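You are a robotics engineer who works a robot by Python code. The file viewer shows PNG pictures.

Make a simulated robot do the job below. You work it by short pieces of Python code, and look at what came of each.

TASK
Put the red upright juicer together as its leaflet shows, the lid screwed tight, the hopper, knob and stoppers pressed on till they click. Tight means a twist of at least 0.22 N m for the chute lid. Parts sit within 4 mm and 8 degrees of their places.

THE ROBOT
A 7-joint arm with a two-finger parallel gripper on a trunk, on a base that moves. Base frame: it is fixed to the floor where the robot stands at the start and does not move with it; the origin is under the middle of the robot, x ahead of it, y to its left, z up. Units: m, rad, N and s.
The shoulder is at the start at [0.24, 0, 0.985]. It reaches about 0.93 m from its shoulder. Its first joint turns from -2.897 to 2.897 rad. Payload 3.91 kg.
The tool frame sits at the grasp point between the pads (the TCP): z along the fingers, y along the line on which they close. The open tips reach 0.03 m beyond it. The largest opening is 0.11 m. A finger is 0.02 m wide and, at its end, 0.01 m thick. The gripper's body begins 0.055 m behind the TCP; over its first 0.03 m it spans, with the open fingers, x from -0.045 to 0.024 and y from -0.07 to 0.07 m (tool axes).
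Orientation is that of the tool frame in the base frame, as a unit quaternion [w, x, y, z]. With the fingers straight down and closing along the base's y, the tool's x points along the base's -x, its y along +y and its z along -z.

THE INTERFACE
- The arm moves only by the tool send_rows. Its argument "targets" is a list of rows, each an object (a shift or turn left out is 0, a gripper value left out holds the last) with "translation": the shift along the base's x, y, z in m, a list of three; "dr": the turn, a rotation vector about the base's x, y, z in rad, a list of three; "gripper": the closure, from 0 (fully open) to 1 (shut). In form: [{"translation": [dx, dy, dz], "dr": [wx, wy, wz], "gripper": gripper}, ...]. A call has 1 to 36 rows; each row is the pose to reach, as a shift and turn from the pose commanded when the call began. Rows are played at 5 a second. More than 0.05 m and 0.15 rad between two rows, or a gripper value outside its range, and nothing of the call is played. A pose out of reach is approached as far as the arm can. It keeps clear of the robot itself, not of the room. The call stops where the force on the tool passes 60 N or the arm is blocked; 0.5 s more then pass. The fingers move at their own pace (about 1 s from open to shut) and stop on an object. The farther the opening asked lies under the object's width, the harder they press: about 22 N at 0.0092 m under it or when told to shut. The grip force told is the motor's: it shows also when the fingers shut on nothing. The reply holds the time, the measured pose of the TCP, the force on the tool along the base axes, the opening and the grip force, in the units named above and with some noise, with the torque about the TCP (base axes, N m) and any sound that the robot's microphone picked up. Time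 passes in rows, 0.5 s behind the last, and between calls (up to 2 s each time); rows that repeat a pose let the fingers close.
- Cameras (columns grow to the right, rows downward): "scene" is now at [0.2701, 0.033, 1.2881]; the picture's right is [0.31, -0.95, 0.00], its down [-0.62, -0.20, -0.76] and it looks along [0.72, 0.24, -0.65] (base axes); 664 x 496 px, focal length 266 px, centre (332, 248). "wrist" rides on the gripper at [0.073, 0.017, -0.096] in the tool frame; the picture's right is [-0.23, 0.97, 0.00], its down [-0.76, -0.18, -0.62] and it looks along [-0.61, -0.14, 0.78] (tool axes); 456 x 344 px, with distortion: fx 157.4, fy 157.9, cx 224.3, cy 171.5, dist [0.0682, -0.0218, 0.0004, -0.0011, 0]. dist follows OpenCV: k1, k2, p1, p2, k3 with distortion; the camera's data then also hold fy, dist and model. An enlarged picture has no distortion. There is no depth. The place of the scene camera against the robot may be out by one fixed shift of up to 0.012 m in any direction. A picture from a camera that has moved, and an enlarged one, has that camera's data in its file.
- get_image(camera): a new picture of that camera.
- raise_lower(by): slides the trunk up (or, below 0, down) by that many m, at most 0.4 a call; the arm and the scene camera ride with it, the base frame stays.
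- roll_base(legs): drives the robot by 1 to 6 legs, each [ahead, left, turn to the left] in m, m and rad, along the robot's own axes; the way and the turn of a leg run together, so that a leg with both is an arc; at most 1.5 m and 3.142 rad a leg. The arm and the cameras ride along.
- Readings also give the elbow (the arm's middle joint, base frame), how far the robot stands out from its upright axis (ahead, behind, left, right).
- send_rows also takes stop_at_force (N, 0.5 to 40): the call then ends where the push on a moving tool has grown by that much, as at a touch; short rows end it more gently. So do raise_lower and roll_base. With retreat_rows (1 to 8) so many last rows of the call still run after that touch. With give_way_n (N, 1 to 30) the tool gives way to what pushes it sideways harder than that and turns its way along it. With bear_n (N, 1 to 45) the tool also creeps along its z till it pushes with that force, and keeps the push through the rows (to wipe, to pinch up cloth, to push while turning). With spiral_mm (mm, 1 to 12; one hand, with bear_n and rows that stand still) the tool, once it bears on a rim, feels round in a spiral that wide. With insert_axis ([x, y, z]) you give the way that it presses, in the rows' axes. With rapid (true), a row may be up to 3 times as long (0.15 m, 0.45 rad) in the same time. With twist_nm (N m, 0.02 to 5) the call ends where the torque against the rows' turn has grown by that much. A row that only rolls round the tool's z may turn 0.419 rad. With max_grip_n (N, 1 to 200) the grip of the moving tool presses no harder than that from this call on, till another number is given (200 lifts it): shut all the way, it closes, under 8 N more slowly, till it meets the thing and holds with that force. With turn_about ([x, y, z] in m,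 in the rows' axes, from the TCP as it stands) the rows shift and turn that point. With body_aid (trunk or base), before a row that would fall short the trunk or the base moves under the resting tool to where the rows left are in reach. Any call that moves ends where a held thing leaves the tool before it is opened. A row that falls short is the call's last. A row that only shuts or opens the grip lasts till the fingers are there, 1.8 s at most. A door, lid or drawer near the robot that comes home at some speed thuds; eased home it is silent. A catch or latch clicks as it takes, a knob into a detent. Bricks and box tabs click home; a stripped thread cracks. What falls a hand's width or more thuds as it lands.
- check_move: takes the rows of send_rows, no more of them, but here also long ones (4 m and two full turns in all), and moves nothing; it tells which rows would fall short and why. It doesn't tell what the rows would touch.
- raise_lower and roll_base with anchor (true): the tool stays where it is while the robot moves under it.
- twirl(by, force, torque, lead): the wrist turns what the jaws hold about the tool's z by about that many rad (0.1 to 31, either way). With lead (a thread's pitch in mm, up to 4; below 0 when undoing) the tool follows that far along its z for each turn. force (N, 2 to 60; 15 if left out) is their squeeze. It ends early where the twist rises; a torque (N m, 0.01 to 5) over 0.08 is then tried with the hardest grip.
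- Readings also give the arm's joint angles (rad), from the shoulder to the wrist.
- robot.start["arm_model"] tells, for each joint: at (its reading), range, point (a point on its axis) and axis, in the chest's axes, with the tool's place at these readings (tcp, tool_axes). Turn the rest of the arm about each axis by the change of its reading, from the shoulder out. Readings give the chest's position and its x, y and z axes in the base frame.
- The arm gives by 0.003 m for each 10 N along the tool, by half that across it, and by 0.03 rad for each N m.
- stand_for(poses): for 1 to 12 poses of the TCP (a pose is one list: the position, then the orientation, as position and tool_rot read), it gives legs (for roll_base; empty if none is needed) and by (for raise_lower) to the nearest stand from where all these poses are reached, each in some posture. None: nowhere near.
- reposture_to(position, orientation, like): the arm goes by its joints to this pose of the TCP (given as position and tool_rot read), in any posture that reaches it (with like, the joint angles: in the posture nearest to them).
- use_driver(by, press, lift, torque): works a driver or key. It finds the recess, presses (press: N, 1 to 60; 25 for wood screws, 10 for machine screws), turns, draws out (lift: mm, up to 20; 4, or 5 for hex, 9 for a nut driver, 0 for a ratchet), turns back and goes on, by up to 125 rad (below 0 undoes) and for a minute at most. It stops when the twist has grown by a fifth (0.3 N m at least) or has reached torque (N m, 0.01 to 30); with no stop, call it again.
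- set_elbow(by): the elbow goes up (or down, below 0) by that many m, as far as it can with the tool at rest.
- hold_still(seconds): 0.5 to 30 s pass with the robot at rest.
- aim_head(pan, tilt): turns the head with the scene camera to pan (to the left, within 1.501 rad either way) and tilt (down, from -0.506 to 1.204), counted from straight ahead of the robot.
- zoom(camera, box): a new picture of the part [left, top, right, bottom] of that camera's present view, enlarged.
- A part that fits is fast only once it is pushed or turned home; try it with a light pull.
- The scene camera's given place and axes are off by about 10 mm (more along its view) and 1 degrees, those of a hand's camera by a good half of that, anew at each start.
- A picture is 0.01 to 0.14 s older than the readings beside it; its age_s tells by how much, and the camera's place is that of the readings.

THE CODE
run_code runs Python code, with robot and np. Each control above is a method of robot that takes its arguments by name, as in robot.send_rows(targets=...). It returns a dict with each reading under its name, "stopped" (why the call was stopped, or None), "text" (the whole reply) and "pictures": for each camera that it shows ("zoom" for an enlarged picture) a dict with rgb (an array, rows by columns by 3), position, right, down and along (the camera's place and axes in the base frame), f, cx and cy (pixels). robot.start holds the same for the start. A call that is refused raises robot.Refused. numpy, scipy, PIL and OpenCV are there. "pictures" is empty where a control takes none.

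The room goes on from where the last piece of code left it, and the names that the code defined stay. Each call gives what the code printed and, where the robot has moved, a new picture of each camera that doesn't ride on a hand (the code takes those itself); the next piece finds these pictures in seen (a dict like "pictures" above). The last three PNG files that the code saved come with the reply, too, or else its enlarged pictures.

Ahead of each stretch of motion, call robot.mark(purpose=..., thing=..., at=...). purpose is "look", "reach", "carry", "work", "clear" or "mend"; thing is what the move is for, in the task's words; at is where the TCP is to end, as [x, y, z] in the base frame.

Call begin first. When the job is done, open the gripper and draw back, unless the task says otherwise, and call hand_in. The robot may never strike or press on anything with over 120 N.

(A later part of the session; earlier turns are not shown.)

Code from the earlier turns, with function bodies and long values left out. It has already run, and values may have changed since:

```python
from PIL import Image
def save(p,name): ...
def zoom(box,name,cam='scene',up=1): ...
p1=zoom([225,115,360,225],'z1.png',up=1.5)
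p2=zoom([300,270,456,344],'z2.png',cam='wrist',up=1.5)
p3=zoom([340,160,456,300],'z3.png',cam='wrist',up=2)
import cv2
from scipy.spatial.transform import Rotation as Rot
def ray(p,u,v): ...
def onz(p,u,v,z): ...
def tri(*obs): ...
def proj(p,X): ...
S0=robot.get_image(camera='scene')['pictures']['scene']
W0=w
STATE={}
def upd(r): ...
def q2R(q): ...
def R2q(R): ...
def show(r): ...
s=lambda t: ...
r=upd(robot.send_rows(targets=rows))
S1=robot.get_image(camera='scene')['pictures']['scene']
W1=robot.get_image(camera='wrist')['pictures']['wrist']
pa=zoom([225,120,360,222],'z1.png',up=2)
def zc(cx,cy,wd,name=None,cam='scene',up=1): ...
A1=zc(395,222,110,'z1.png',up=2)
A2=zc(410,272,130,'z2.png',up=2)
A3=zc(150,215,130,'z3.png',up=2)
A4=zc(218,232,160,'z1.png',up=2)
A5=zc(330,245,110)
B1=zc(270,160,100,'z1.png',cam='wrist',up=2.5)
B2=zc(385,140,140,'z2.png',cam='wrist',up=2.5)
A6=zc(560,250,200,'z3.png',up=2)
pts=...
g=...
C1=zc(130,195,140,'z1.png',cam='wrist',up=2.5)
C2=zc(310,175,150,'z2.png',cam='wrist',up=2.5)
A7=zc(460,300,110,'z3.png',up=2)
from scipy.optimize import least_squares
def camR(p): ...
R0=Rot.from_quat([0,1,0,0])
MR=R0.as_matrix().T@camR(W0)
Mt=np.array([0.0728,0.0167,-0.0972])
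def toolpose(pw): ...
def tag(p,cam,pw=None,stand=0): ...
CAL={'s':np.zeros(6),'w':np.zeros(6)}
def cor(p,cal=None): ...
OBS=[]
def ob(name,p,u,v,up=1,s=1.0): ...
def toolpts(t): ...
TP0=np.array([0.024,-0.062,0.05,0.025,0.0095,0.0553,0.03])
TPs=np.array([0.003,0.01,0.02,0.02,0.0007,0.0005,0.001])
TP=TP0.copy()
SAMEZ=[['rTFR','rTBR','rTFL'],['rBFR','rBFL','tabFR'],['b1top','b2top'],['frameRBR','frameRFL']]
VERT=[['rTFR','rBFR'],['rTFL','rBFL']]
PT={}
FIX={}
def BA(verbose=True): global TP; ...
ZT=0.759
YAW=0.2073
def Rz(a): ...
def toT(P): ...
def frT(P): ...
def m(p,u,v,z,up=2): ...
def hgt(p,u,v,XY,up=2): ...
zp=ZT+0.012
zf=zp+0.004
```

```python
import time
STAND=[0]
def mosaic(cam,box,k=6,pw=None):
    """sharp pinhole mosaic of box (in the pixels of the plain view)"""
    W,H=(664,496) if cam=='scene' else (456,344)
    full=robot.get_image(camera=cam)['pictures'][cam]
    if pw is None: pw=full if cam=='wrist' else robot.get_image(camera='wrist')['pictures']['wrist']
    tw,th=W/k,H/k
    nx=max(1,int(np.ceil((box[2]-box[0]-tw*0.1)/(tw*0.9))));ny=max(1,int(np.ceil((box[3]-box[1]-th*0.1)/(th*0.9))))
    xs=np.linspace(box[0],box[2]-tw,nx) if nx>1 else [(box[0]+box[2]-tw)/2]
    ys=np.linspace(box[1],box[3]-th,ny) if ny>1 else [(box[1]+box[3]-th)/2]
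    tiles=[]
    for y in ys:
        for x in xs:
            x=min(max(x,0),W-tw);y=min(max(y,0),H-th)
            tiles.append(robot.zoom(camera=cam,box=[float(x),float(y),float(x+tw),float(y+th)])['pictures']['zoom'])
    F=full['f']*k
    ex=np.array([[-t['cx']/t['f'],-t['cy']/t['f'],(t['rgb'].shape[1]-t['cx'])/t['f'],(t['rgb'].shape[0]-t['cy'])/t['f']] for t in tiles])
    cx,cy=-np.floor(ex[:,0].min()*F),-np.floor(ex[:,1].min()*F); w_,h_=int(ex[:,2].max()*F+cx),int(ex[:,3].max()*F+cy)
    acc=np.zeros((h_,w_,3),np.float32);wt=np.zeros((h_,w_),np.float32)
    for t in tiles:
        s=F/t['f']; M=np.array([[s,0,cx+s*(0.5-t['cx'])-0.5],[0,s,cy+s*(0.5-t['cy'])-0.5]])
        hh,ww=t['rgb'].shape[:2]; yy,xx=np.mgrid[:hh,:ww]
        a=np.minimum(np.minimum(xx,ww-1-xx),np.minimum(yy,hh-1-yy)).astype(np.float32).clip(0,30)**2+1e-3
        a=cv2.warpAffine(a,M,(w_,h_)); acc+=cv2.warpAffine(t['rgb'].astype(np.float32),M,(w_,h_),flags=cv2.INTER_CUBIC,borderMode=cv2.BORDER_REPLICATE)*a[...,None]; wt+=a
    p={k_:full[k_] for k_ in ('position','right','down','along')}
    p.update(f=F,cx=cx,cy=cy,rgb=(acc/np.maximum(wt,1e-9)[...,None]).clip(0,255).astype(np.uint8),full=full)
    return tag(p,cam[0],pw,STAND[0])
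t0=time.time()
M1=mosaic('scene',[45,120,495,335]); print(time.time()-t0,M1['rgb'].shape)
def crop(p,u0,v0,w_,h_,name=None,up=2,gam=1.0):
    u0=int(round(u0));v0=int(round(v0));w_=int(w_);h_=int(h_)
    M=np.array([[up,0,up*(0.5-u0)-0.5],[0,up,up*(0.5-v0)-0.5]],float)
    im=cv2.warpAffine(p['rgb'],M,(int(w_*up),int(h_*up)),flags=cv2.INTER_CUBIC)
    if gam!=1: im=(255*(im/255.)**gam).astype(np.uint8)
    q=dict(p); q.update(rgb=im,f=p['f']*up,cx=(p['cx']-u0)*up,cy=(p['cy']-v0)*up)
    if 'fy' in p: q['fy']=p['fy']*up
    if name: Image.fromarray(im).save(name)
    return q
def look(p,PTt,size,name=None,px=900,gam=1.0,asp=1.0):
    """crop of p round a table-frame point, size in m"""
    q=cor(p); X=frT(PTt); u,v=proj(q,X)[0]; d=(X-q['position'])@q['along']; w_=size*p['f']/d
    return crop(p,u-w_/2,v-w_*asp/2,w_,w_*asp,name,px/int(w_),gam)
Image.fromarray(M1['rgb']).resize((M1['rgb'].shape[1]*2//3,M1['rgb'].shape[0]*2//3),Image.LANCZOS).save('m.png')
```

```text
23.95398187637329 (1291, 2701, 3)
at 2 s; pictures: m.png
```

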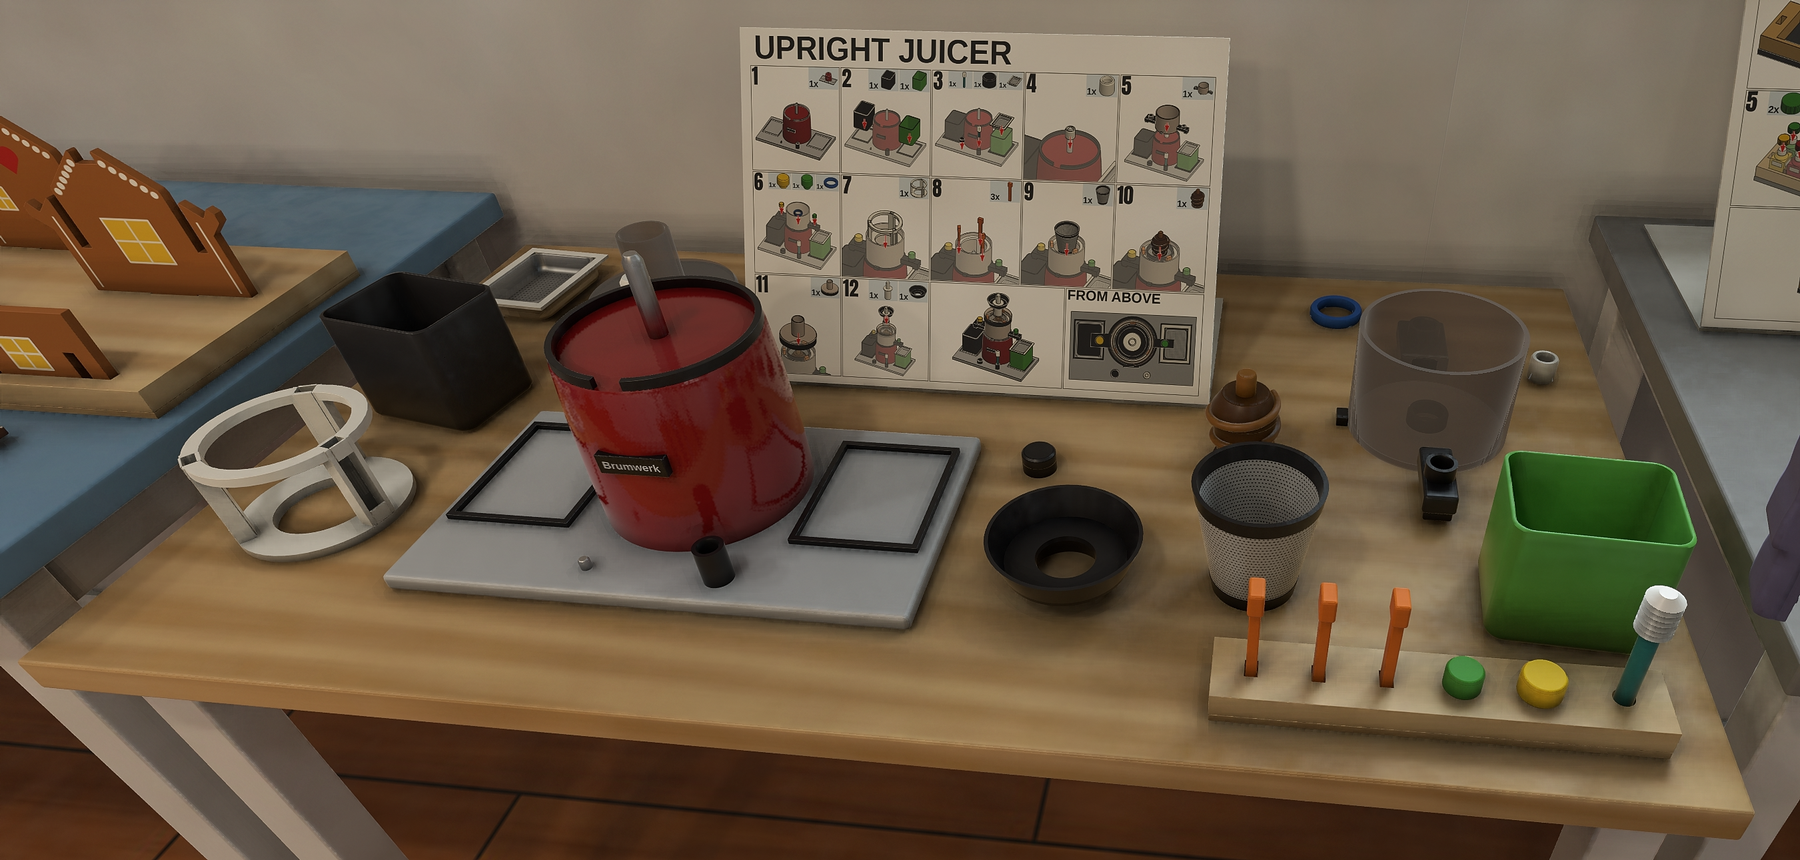

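```python
AM=robot.start['arm_model']; Q0=np.array(AM['at']); QR=np.array(AM['range']); AP=np.array(AM['point']); AA=np.array(AM['axis']); AA/=np.linalg.norm(AA,axis=1)[:,None]
def rod(a,t):
    K=np.array([[0,-a[2],a[1]],[a[2],0,-a[0]],[-a[1],a[0],0]]); return np.eye(3)+np.sin(t)*K+(1-np.cos(t))*K@K
def fk(q):
    R=np.eye(3);t=np.zeros(3);P=[];Ax=[]
    for i in range(7):
        P.append(R@AP[i]+t);Ax.append(R@AA[i])
        Ri=rod(AA[i],q[i]-Q0[i]); t=t+R@(AP[i]-Ri@AP[i]); R=R@Ri
    return R@np.array(AM['tcp'])+t,R@np.array(AM['tool_axes']).T,np.array(P),np.array(Ax)
print(fk(r['joint angles'])[0]+r['chest position'],r['position'],r['chest position'])
def ik(p,R,q0,w=0.003):
    def f(q):
        a,b,_,_=fk(q); return np.concatenate([a-p,0.2*Rot.from_matrix(b@R.T).as_rotvec(),w*(q-q0)])
    s=least_squares(f,np.clip(q0,QR[:,0]+1e-3,QR[:,1]-1e-3),bounds=(QR[:,0],QR[:,1])); return s.x,np.linalg.norm(s.fun[:6])
def Rtool(psiT): return Rz(psiT+YAW)@R0.as_matrix()   # psiT=0: camera toward the robot, closing along 'left'
for q4 in (0.035,0.2,0.4,0.8,2.0,2.56):
    q=Q0.copy();q[3]=q4; P=fk(q)[2]; print(q4,np.linalg.norm(P[5]-P[1]))
# dimensions of the big things
print('motor rim top, front gap',hgt(A4,487,352,(0.886-0.068,0.40)),'shaft base',hgt(A4,593,258,(0.886,0.401)),'shaft top',hgt(A4,537,95,(0.886,0.401)))
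print('black bin top',hgt(A3,660,378,(0.948,0.658)),'green top',hgt(A2,815,290,(0.795,-0.188)))
```

```text
[ 0.5793 -0.1399  1.071 ] [0.5771, -0.139, 1.0708] [0.1412, -0.0005, 0.985]
0.035 0.7210986076288656
0.2 0.7234232543351362
0.4 0.7196445638465458
0.8 0.6906254311436031
2.0 0.4483956974969232
2.56 0.2740455525197399
motor rim top, front gap 0.9152587829317975 shaft base 0.9085238208459744 shaft top 0.9688547977693289
black bin top 0.8554119981804597 green top 0.8567218293600514
at 2 s; pictures: none, as the robot has not moved
```

```python
LOG=[]
def after(r,quiet=False):
    upd(r); pw=robot.get_image(camera='wrist')['pictures']['wrist']; tag(pw,'w',None,STAND[0]); STATE['pw']=pw
    t,R=toolpose(pw); LOG.append((r,{k:v for k,v in pw.items() if k not in('rgb','G')}))
    STATE['p'],STATE['R']=t,R
    if not quiet:
        show(r); print('  T-frame reading',toT(r['position']),'cam-derived',toT(t),'psi,tilt',psi_of(R))
    return r
def psi_of(R):
    x=-R[:,0]; psi=(np.arctan2(x[1],x[0])-YAW+np.pi)%(2*np.pi)-np.pi
    return round(float(psi),4),toT(R[:,2])[:2]
def leg_to(shoulderT,headT=0.0):
    x,y,h=STATE['r']['robot x, y, heading']; H=YAW+headT
    c=frT([shoulderT[0],shoulderT[1],0])[:2]-0.241*np.array([np.cos(H),np.sin(H)])
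    d=Rz(-h)[:2,:2]@(c-[x,y]); th=H-h
    V=np.eye(2) if abs(th)<1e-4 else np.array([[np.sin(th),-(1-np.cos(th))],[1-np.cos(th),np.sin(th)]])/th
    a=np.linalg.solve(V,d); return [float(a[0]),float(a[1]),float(th)]
leg=leg_to((0.58,0.40)); print(leg)
robot.mark(purpose='reach',thing='black pulp bin',at=[float(v) for v in frT([0.918,0.26,1.19])])
after(robot.raise_lower(by=0.12))
STAND[0]=1
r=after(robot.roll_base(legs=[leg])); print(r['text'])
```

```text
[0.29755764299715737, 0.43444874753904905, 0.2093]
t 4.5 pos [0.5783, -0.1392, 1.1903] rot [0.0, -0.001, 1.0, 0.0] F [0.6, -0.1, -0.8] T [-0.02, -0.03, -0.01] w 0.1102 ff 0.0 stop None
  q [1.478, 1.953, -1.004, 1.932, -0.979, 1.913, -2.47] base [-0.0016, -0.0006, -0.002] trunk [-0.62, 0.062] elbow [0.2979, -0.3197, 1.2566]
  T-frame reading [ 0.5373 -0.2552  1.1903] cam-derived [ 0.5376 -0.2562  1.1886] psi,tilt (-0.2084, array([-0.0011,  0.0001]))
t 9.4 pos [0.851, 0.4429, 1.1915] rot [0.0, -0.105, 0.995, -0.001] F [0.8, 1.1, -0.5] T [-0.02, 0.05, -0.05] w 0.1102 ff 0.0 stop None
  q [1.452, 1.916, -0.979, 1.93, -1.0, 1.951, -2.445] base [0.2586, 0.4579, 0.209] trunk [-0.619, 0.063] elbow [0.6255, 0.2041, 1.2443]
  T-frame reading [0.9239 0.2583 1.1915] cam-derived [0.9235 0.2592 1.1911] psi,tilt (0.0026, array([-0.0009,  0.0009]))
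t: 9.4
position: [0.851, 0.4429, 1.1915]
tool_rot: [0.0, -0.105, 0.995, -0.001]
force: [0.8, 1.1, -0.5]
wrist_torque: [-0.02, 0.05, -0.05]
width: 0.1102
finger_force: 0.0
joint angles: [1.452, 1.916, -0.979, 1.93, -1.0, 1.951, -2.445]
elbow: [0.6255, 0.2041, 1.2443]
trunk travel left (down, up): [-0.619, 0.063]
robot x, y, heading: [0.2586, 0.4579, 0.209]
stands out: [0.63, 0.34, 0.34, 0.4]
chest position: [0.3939, 0.4878, 1.1039]
chest axes: [[0.9781, 0.2081, -0.0003], [-0.2081, 0.9781, -0.0002], [0.0002, 0.0002, 1.0]]
head pan, tilt: [0.319, 0.705]
at 9 s; pictures: scene
```

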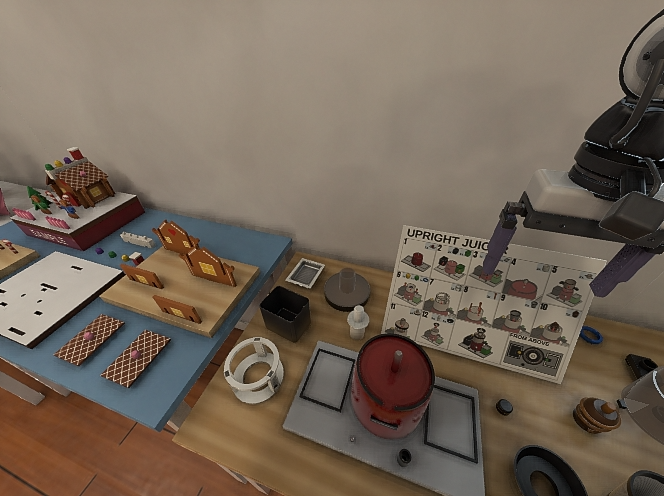

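```python
M2=mosaic('scene',[170,225,664,496])
Image.fromarray(M2['rgb']).resize((M2['rgb'].shape[1]*2//3,M2['rgb'].shape[0]*2//3),Image.LANCZOS).save('m.png')
W2=STATE['pw']
Image.fromarray(W2['rgb']).resize((1368,1032),Image.LANCZOS).save('w.png')
```

```text
at 9 s; pictures: m.png, w.png
```

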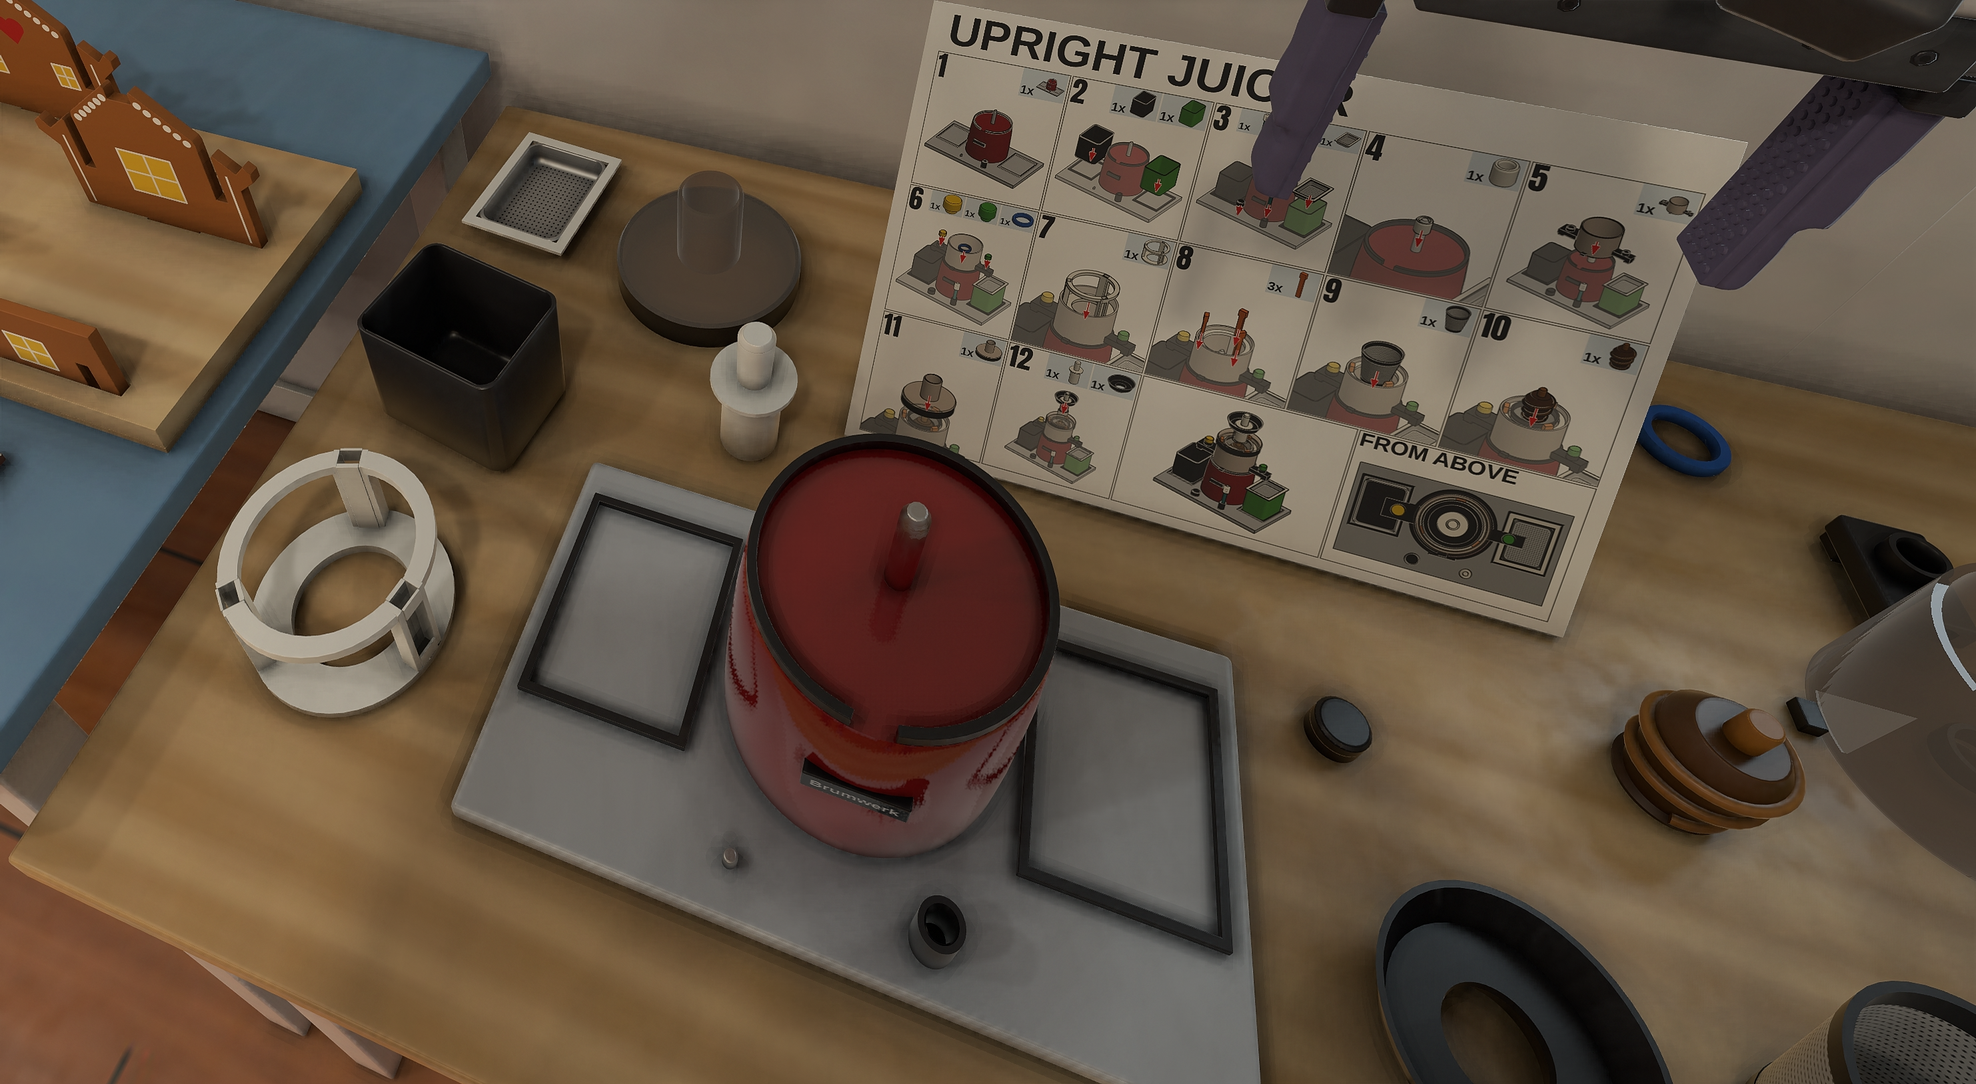

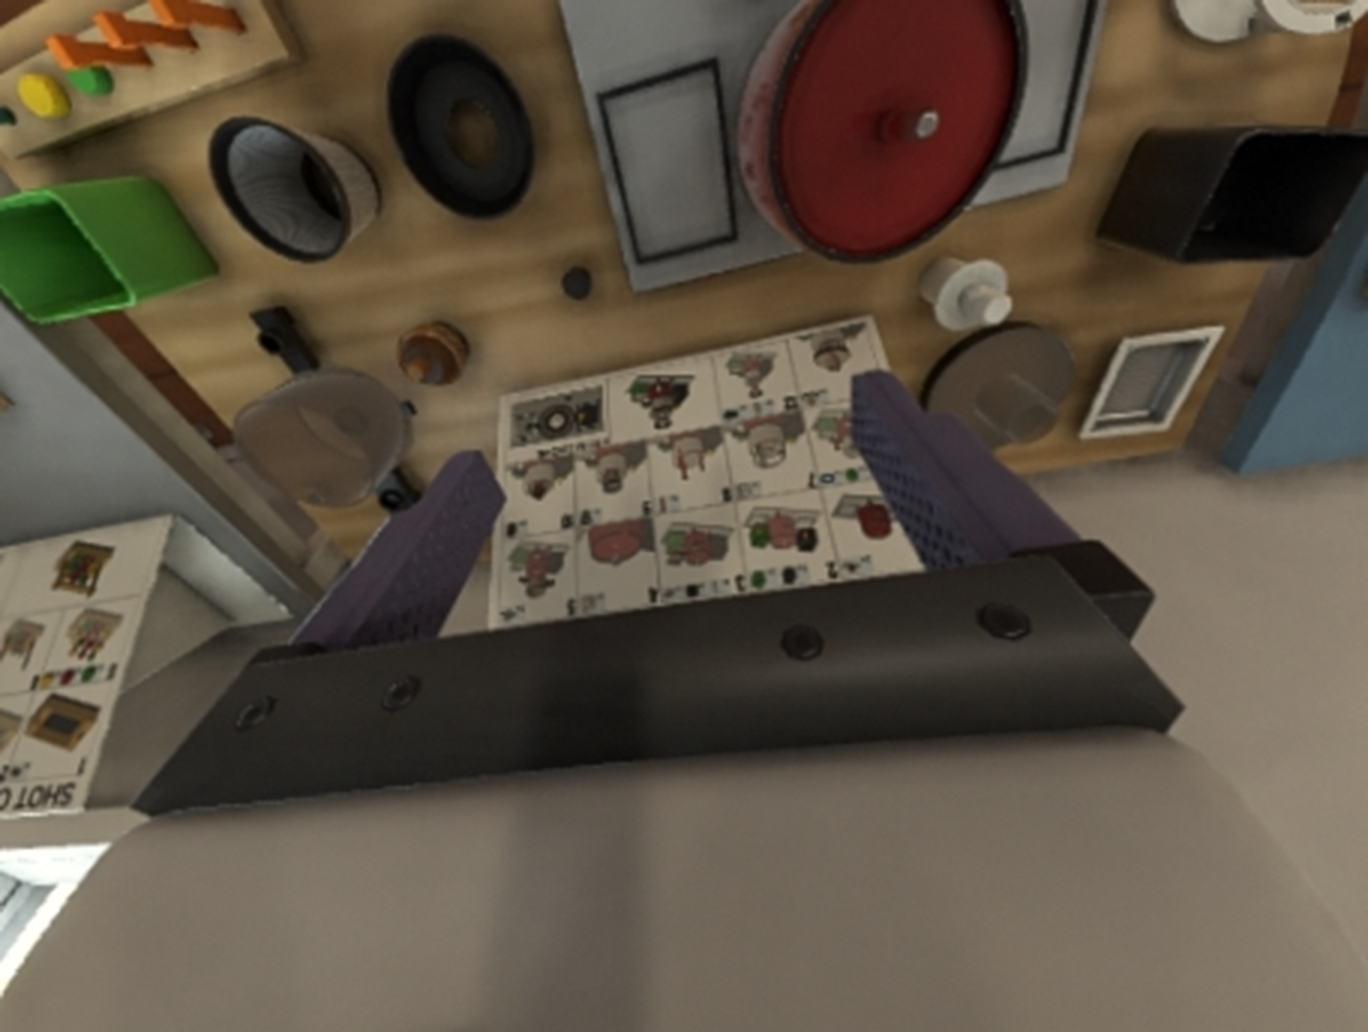

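```python
N2=mosaic('wrist',[0,0,456,215],k=5)
print(N2['rgb'].shape)
Image.fromarray(N2['rgb']).resize((1900,int(1900*N2['rgb'].shape[0]/N2['rgb'].shape[1])),Image.LANCZOS).save('n.png')
print(1900/N2['rgb'].shape[1])
# leaflet plane by corners
cM1=[(740,27),(1231,38),(1203,403)]; cM2=[(933,2),(1747,142),(1563,637)]
LC=[tri((cor(M1),a[0]*1.5,a[1]*1.5),(cor(M2),b[0]*1.5,b[1]*1.5)) for a,b in zip(cM1,cM2)]
for x in LC: print(toT(x[0]),x[1])
```

```text
(1134, 2364, 3)
0.8037225042301185
[1.1906 0.4404 1.0245] [0.0019078517437652524, 0.0019078517437651438]
[1.1919 0.02   1.0236] [0.0011902837237622328, 0.0011902837237621454]
[1.036  0.0257 0.7708] [0.00013309647588324853, 0.0001330964758831504]
at 9 s; pictures: n.png
```

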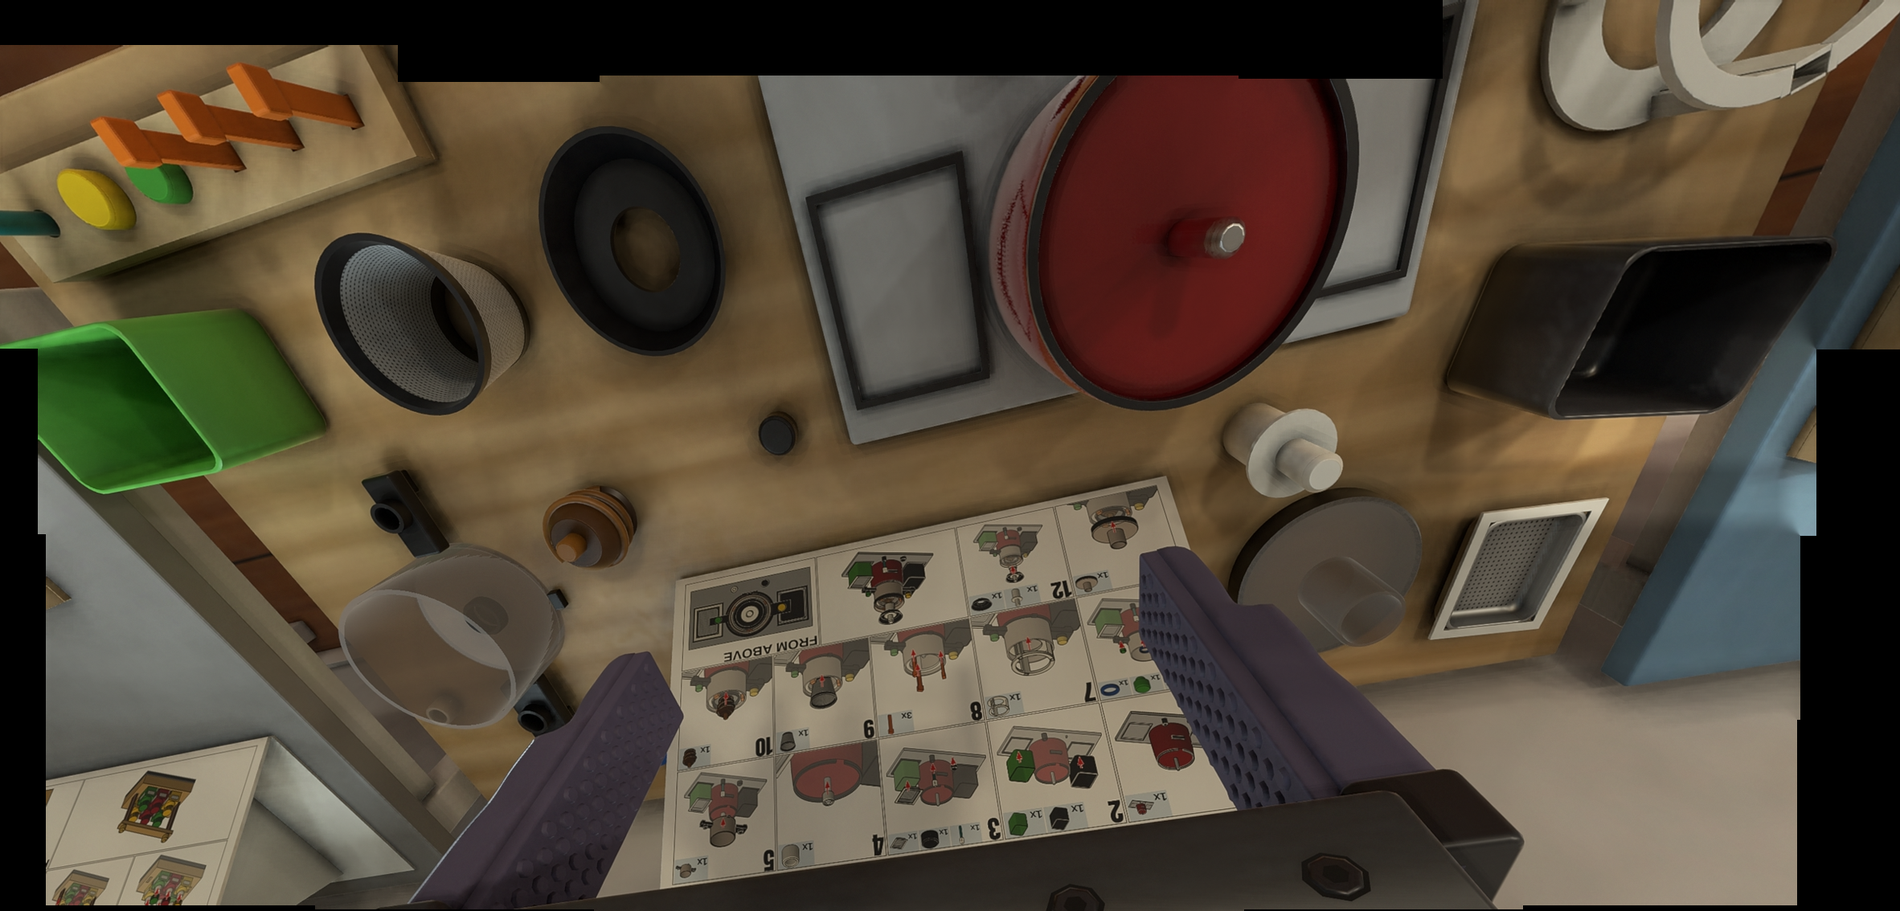

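```python
def rect(p,O,ex,ey,nx,ny,res):
    """image of the plane O+ex*u+ey*v (base frame), centred on O"""
    uu,vv=np.meshgrid((np.arange(nx)-(nx-1)/2)*res,(np.arange(ny)-(ny-1)/2)*res)
    X=O+uu.reshape(-1,1)*ex+vv.reshape(-1,1)*ey
    uv=(proj(cor(p),X)-0.5).astype(np.float32).reshape(ny,nx,2)
    return cv2.remap(p['rgb'],uv[...,0],uv[...,1],cv2.INTER_CUBIC)
def gray(a): return cv2.cvtColor(a,cv2.COLOR_RGB2GRAY).astype(np.float32)
def match(pref,p,O,ex,ey,half=0.018,srch=0.015,res=0.0004):
    n=int(2*half/res)|1; N=n+2*int(srch/res)
    a=cv2.GaussianBlur(gray(rect(pref,O,ex,ey,n,n,res)),(0,0),1);b=cv2.GaussianBlur(gray(rect(p,O,ex,ey,N,N,res)),(0,0),1)
    c=cv2.matchTemplate(b,a,cv2.TM_CCOEFF_NORMED); j,i=np.unravel_index(c.argmax(),c.shape)
    if min(i,j)==0 or max(i,j)==c.shape[0]-1: return None,0
    di=0.5*(c[j,i-1]-c[j,i+1])/(c[j,i-1]-2*c[j,i]+c[j,i+1]);dj=0.5*(c[j-1,i]-c[j+1,i])/(c[j-1,i]-2*c[j,i]+c[j+1,i])
    X=O+ex*(i+di-(N-n)/2)*res+ey*(j+dj-(N-n)/2)*res
    return proj(cor(p),X)[0],c[j,i]
TL,TR,BR=[x[0] for x in LC]; LEX=(TR-TL)/np.linalg.norm(TR-TL); LEY=(BR-TR); LEY-=LEX*(LEY@LEX); LEY/=np.linalg.norm(LEY)
LEAF={}
for i,a in enumerate([0.05,0.13,0.21,0.29,0.37]):
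    for j,b in enumerate([0.075,0.165,0.25]):
        O=TL+a*LEX+b*LEY; nm='L%d%d'%(i,j); res_=[]
        for p in (M1,N2):
            uv,c=match(M2,p,O,LEX,LEY)
            if c>0.85: res_.append((p,uv))
        print(nm,len(res_),end='; ')
        if res_:
            ob(nm,M2,*proj(cor(M2),O)[0],1,0.4); LEAF[nm]=1
            for p,uv in res_: ob(nm,p,*uv,1,0.4)
a=2/3;b=0.80372
def ob3(nm,m1=None,m2=None,n2=None,s=1.8):
    if m1: ob(nm,M1,*m1,a,s)
    if m2: ob(nm,M2,*m2,a,s)
    if n2: ob(nm,N2,*n2,b,s*0.8)
ob3('leafTL',None,(933,2))
ob3('frameRBR',None,(1218,689),(857,409)); ob3('frameRFL',None,(1017,873),(962,152))
ob3('frameRFR',(919,547),(1232,951),(807,197)); ob3('frameRBL',(846,441),None,(989,378))
ob3('frameLFL',(447,515),(517,686)); ob3('frameLFR',(568,523),(685,745)); ob3('frameLBL',(535,422),(596,493),(1406,276))
ob3('shafttop',(630,254),(917,512),(1232,236)); ob3('knobtop',(1039,451),(1344,721),(776,435))
ob3('peg',None,(729,855)); ob3('sock',None,(940,921))
ob3('trayFR',(537,307),(559,253),(1478,508));ob3('trayBR',(608,254),(622,160),(1430,639));ob3('trayBL',(531,249),(530,133),(1537,630));ob3('trayFL',None,(463,221),(1608,499))
ob3('pushtop',None,(757,336),(1326,471)); ob3('augtop',(1246,375),(1766,724),(569,549))
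ob3('slotB',(307,387),(349,457),(1809,72));ob3('slotL',(188,459),(230,596));ob3('slotR',(334,443),(403,594))
ob3('yeltop',None,None,(85,199));ob3('tabFL',(21,663),(10,858),None,3)
ob3('rTBL',(1213,637),None,(417,156))
ob('T:s2',M2,1568,3,a,2);ob('T:s4',M2,1924,58,a,2);ob('T:Rf',M2,1701,285,a,3);ob('T:Rb',M2,1678,240,a,3)
SAMEZ=[['rTFR','rTBR','rTFL','rTBL'],['rBFR','rBFL','tabFR','tabFL'],['b1top','b2top'],['frameRBR','frameRFL','frameRFR','frameRBL','frameLFL','frameLFR','frameLBL'],['trayFR','trayBR','trayBL','trayFL'],['slotB','slotL','slotR']]
BA(False)
for k in PT:
    if k not in LEAF: print(k,toT(PT[k]))
```

```text
L00 2; L01 1; L02 2; L10 2; L11 2; L12 2; L20 0; L21 2; L22 2; L30 2; L31 2; L32 2; L40 2; L41 2; L42 2; cost 75.8180816471855 n 342
s [ -1.3315 -19.5546   5.4883   4.1646  -8.8627  -1.8617] sd [1.2804 0.9958 0.6755 0.4203 0.9862 0.9213]
w [  5.1364  -5.3638 -18.9381   4.7048   1.1942   0.2383] sd [1.7909 0.8802 0.5428 0.1583 0.7057 1.0173]
tp [ 23.4886 -63.8935  45.9437  25.2284   9.4966  55.8234  30.1398]
  big ('frameRBR', 'w', array([4.9909, 2.0051]), np.float64(3.6783521985051237))
  big ('T:s4', 's', array([1.1346, 0.9003]), np.float64(2.4399926016276163))
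  big ('trayFR', 's', array([0.5804, 1.967 ]), np.float64(2.00379082847872))
  big ('trayFR', 's', array([2.712 , 2.2323]), np.float64(2.4791837092042135))
  big ('trayBL', 's', array([ 3.2667, -1.3913]), np.float64(2.27574086788439))
  big ('trayFR', 'w', array([8.2087, 2.2817]), np.float64(6.402420962746299))
  big ('augtop', 'w', array([-1.6395,  2.075 ]), np.float64(2.4534851989929374))
b1top [ 0.7261 -0.0284  0.855 ]
b2top [ 0.7262 -0.0705  0.8549]
brushtop [ 0.7295 -0.2562  0.8708]
frameRBR [0.9396 0.2171 0.7778]
frameRFL [0.8184 0.3146 0.778 ]
grayFL [ 0.7176 -0.3359  0.8348]
knobtop [0.9447 0.1535 0.776 ]
leafTL [1.1873 0.4425 1.025 ]
peg [0.7792 0.451  0.7799]
rBFL [ 0.7018 -0.0034  0.7595]
rBFR [ 0.7029 -0.2825  0.7595]
rTBR [ 0.752  -0.2824  0.7828]
rTFL [ 0.7018 -0.0034  0.7827]
rTFR [ 0.703  -0.2825  0.7827]
sock [0.7801 0.3513 0.8026]
tabFR [ 0.6695 -0.3213  0.7595]
yeltop [ 0.7276 -0.205   0.7973]
augtop [ 0.975  -0.0086  0.8406]
frameLBL [0.9386 0.5851 0.7781]
frameLFL [0.8177 0.5846 0.7781]
frameLFR [0.8194 0.4871 0.7781]
frameRBL [0.9396 0.3141 0.778 ]
frameRFR [0.819  0.2175 0.7781]
pushtop [1.0161 0.5035 0.8777]
rTBL [ 0.751  -0.0024  0.7828]
shafttop [0.8781 0.4004 0.9723]
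slotB [0.8826 0.7157 0.8417]
slotL [0.7895 0.7342 0.8418]
slotR [0.8203 0.6454 0.8416]
tabFL [0.6627 0.804  0.7595]
trayBL [1.2322 0.7594 0.7843]
trayBR [1.2247 0.671  0.7843]
trayFL [1.1198 0.7683 0.7843]
trayFR [1.1101 0.6804 0.7843]
at 9 s; pictures: none, as the robot has not moved
```

```python
EIN=frT([1,0,0]);ELF=frT([0,1,0])
def top(p,c,size,px=600,gam=0.7,grid=0.01):
    """top-down view at height c[2]; up = 'in', left = 'left'; grid labels in mm of the table frame"""
    res=size/px; im=rect(p,frT(c),-ELF,-EIN,px,px,res)
    im=(255*(im/255.)**gam).astype(np.uint8).copy()
    for ax in (0,1):
        for g_ in np.arange(np.ceil((c[ax]-size/2)/grid),np.floor((c[ax]+size/2)/grid)+1):
            k=int(round((px-1)/2-(g_*grid-c[ax])/res)); 
            if ax==0:
                cv2.line(im,(0,k),(10,k),(0,255,255),1); cv2.putText(im,'%d'%round(g_*grid*1000),(12,k+4),0,0.36,(0,255,255),1)
            else:
                cv2.line(im,(k,0),(k,10),(0,255,255),1)
                if int(g_)%2==0 or grid/res>40: cv2.putText(im,'%d'%round(g_*grid*1000),(k-12,22),0,0.36,(0,255,255),1)
    return im
def tile(ims,name,nc=3):
    h=max(i.shape[0] for i in ims);w_=max(i.shape[1] for i in ims);nc=min(nc,len(ims));nr=-(-len(ims)//nc)
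    o=np.zeros((nr*h,nc*w_,3),np.uint8)
    for k,i in enumerate(ims): o[k//nc*h:k//nc*h+i.shape[0],k%nc*w_:k%nc*w_+i.shape[1]]=i
    Image.fromarray(o).save(name)
tile([top(p,[0.985,0.70,0.858],0.15,gam=0.5) for p in (M1,M2,N2)]+[top(p,[1.172,0.72,0.784],0.15) for p in (M1,M2,N2)],'a.png')
tile([top(p,[0.835,-0.235,0.858],0.15) for p in (M1,N2)]+[top(p,[0.879,0.266,0.778],0.15) for p in (M1,M2,N2)]+[top(M2,[0.879,0.536,0.778],0.15)],'b.png')
```

```text
at 9 s; pictures: a.png, b.png
```

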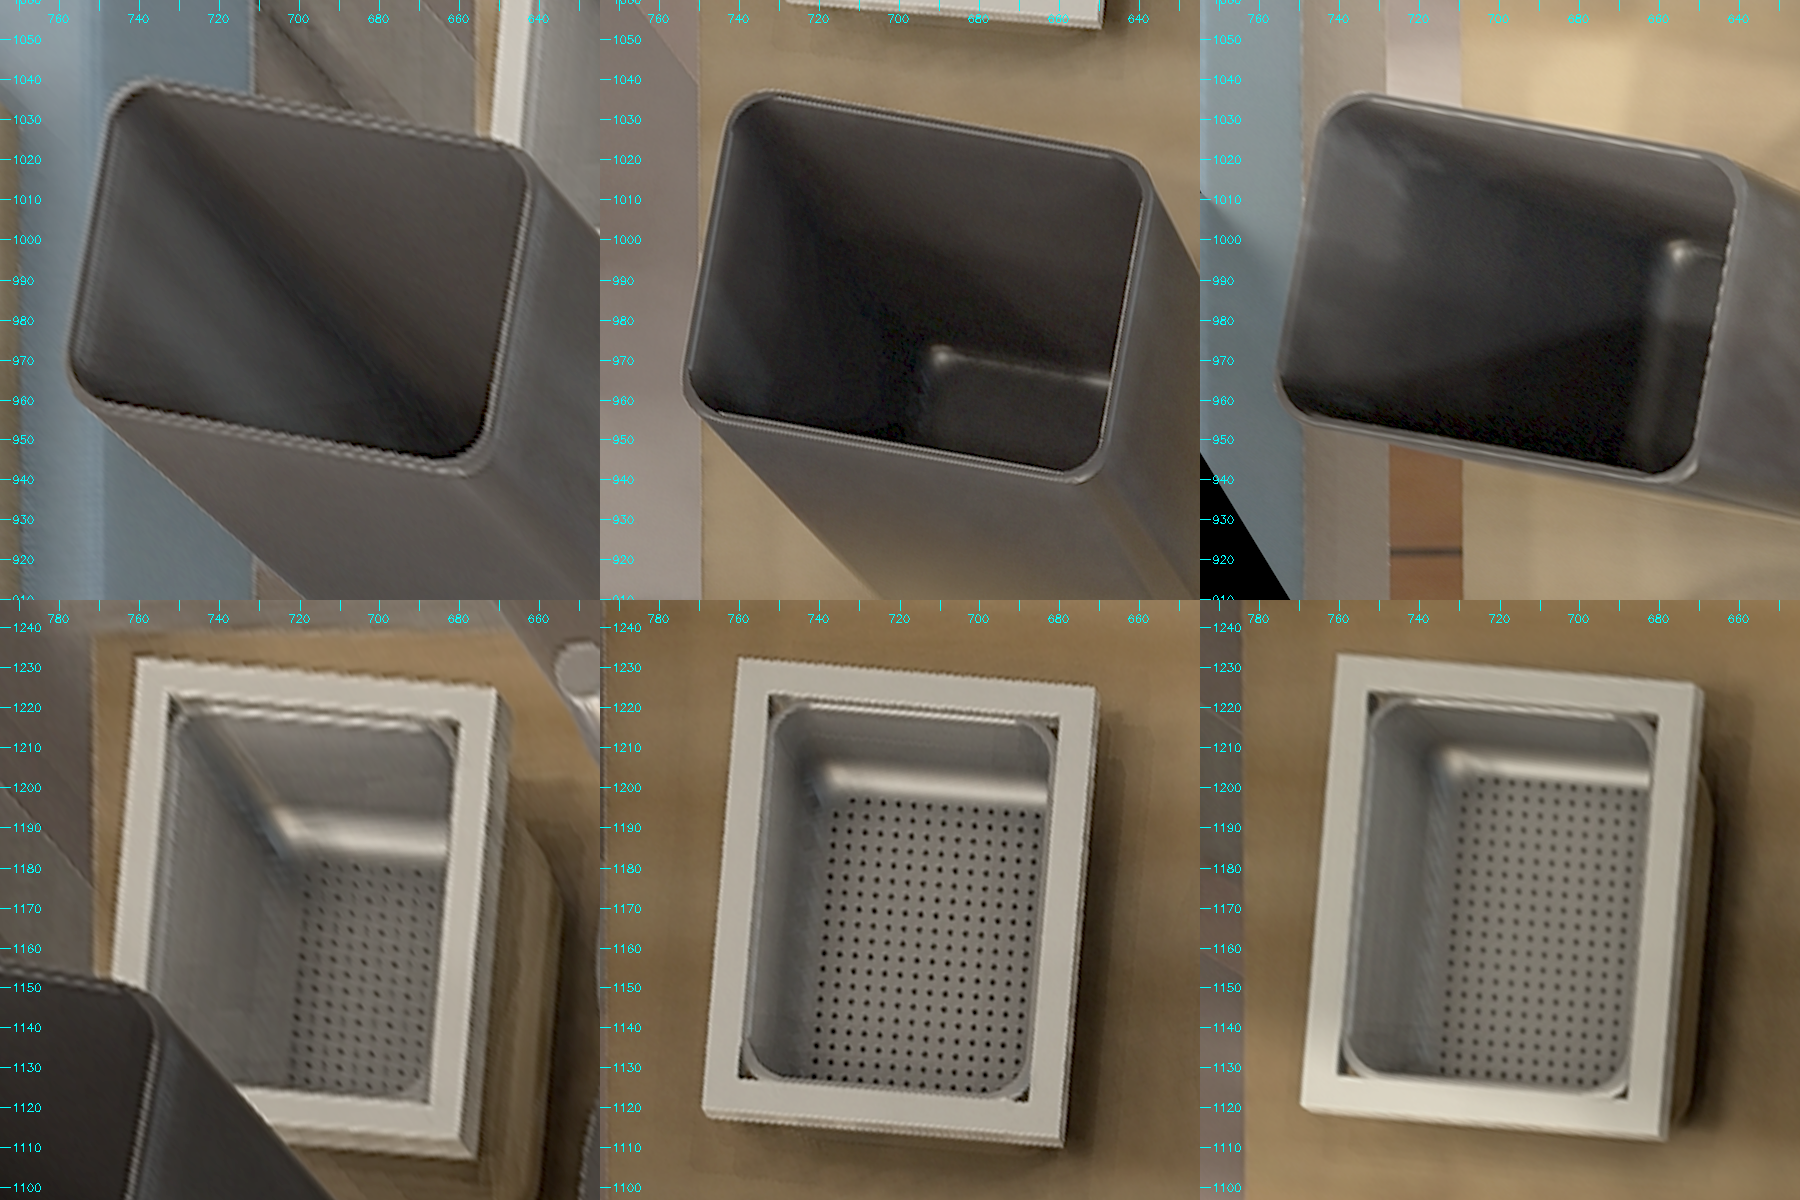

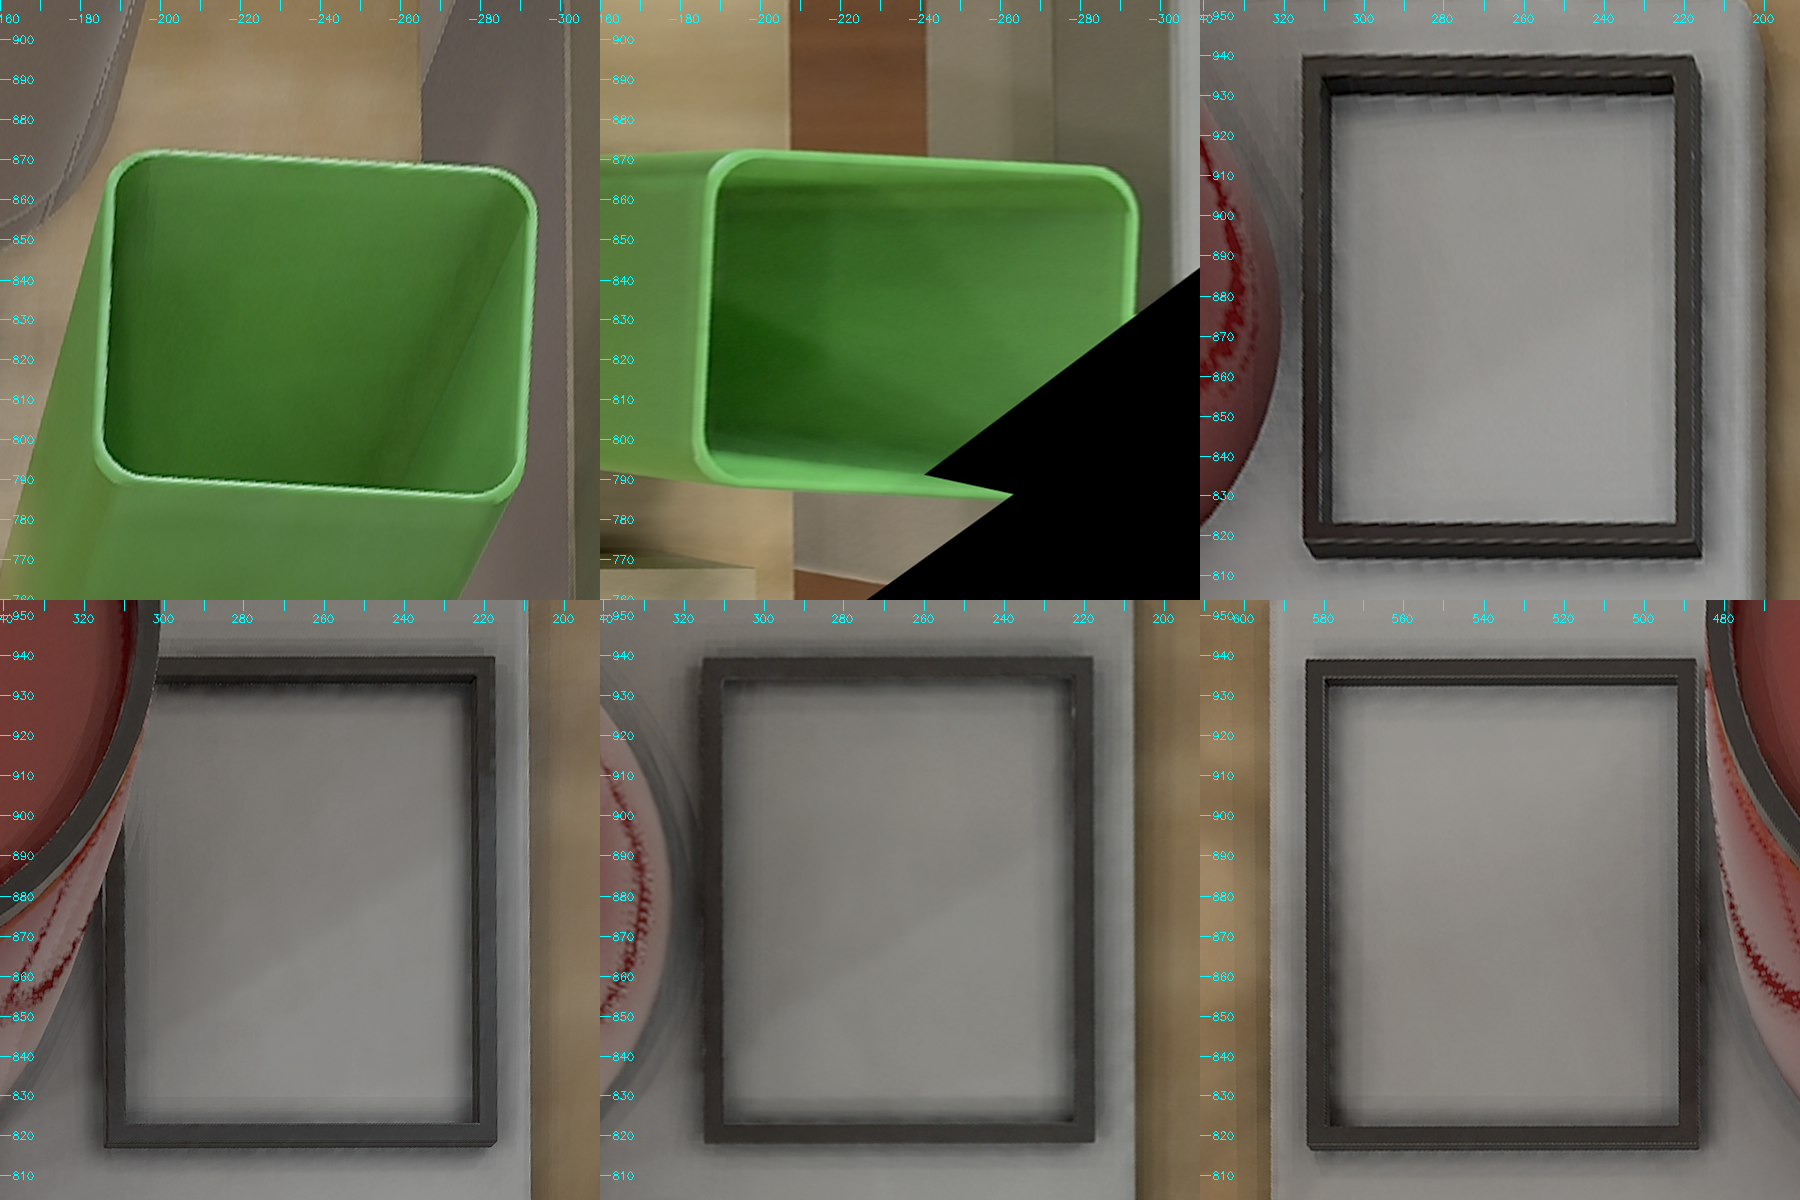

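```python
def intool(p,u,v,ax,val):
    t,R=toolpose(p['G']); o,d=ray(cor(p),u,v); o=R.T@(o-t);d=R.T@d; return (o+d*(val-o[ax])/d[ax])*1000
for q in [(387,54),(420,45),(470,42),(500,62),(570,152),(640,152),(700,210),(800,320),(950,468),(780,500),(990,470),(1120,600)]:
    print(q,intool(C2,q[0]/2.5,q[1]/2.5,0,0.0095))
tile([top(p,[0.8785,0.401,0.917],0.17) for p in (M1,M2,N2)]+[top(p,[0.8785,0.401,0.7735],0.2) for p in (M1,M2,N2)],'a.png')
def side(p,c,size,px=600,gam=0.7,grid=0.01):
    """view of the vertical plane through c that faces the camera; labels: z in mm and sideways offset"""
    q=cor(p); X=frT(c); d=X-q['position']; d[2]=0; d/=np.linalg.norm(d); ex=np.array([d[1],-d[0],0]); res=size/px
    im=rect(p,X,ex,np.array([0,0,-1.]),px,px,res); im=(255*(im/255.)**gam).astype(np.uint8).copy()
    for g_ in np.arange(np.ceil((c[2]-size/2)/grid),np.floor((c[2]+size/2)/grid)+1):
        k=int(round((px-1)/2-(g_*grid-c[2])/res)); cv2.line(im,(0,k),(10,k),(0,255,255),1); cv2.putText(im,'%d'%round(g_*grid*1000),(12,k+4),0,0.36,(0,255,255),1)
    for g_ in np.arange(-int(size/2/grid),int(size/2/grid)+1):
        k=int(round((px-1)/2+g_*grid/res)); cv2.line(im,(k,0),(k,20 if g_==0 else 10),(0,255,255),1)
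    return im
tile([side(M1,[0.8785,0.401,0.88],0.24),side(M1,[0.987,0.695,0.81],0.24),side(M1,[0.829,-0.238,0.81],0.24)],'b.png')
```

```text
(387, 54) [ 9.5    56.3197 31.1615]
(420, 45) [ 9.5    59.9731 31.7774]
(470, 42) [ 9.5    64.6831 30.1317]
(500, 62) [ 9.5    65.7683 24.1791]
(570, 152) [ 9.5    65.0728  4.0354]
(640, 152) [ 9.5    70.1574  1.9072]
(700, 210) [ 9.5    70.4109 -8.6082]
(800, 320) [  9.5     70.008  -24.4383]
(950, 468) [  9.5     70.3614 -40.5995]
(780, 500) [  9.5     60.3828 -41.2913]
(990, 470) [  9.5     72.208  -41.2114]
(1120, 600) [  9.5     72.1578 -51.7784]
at 9 s; pictures: a.png, b.png
```

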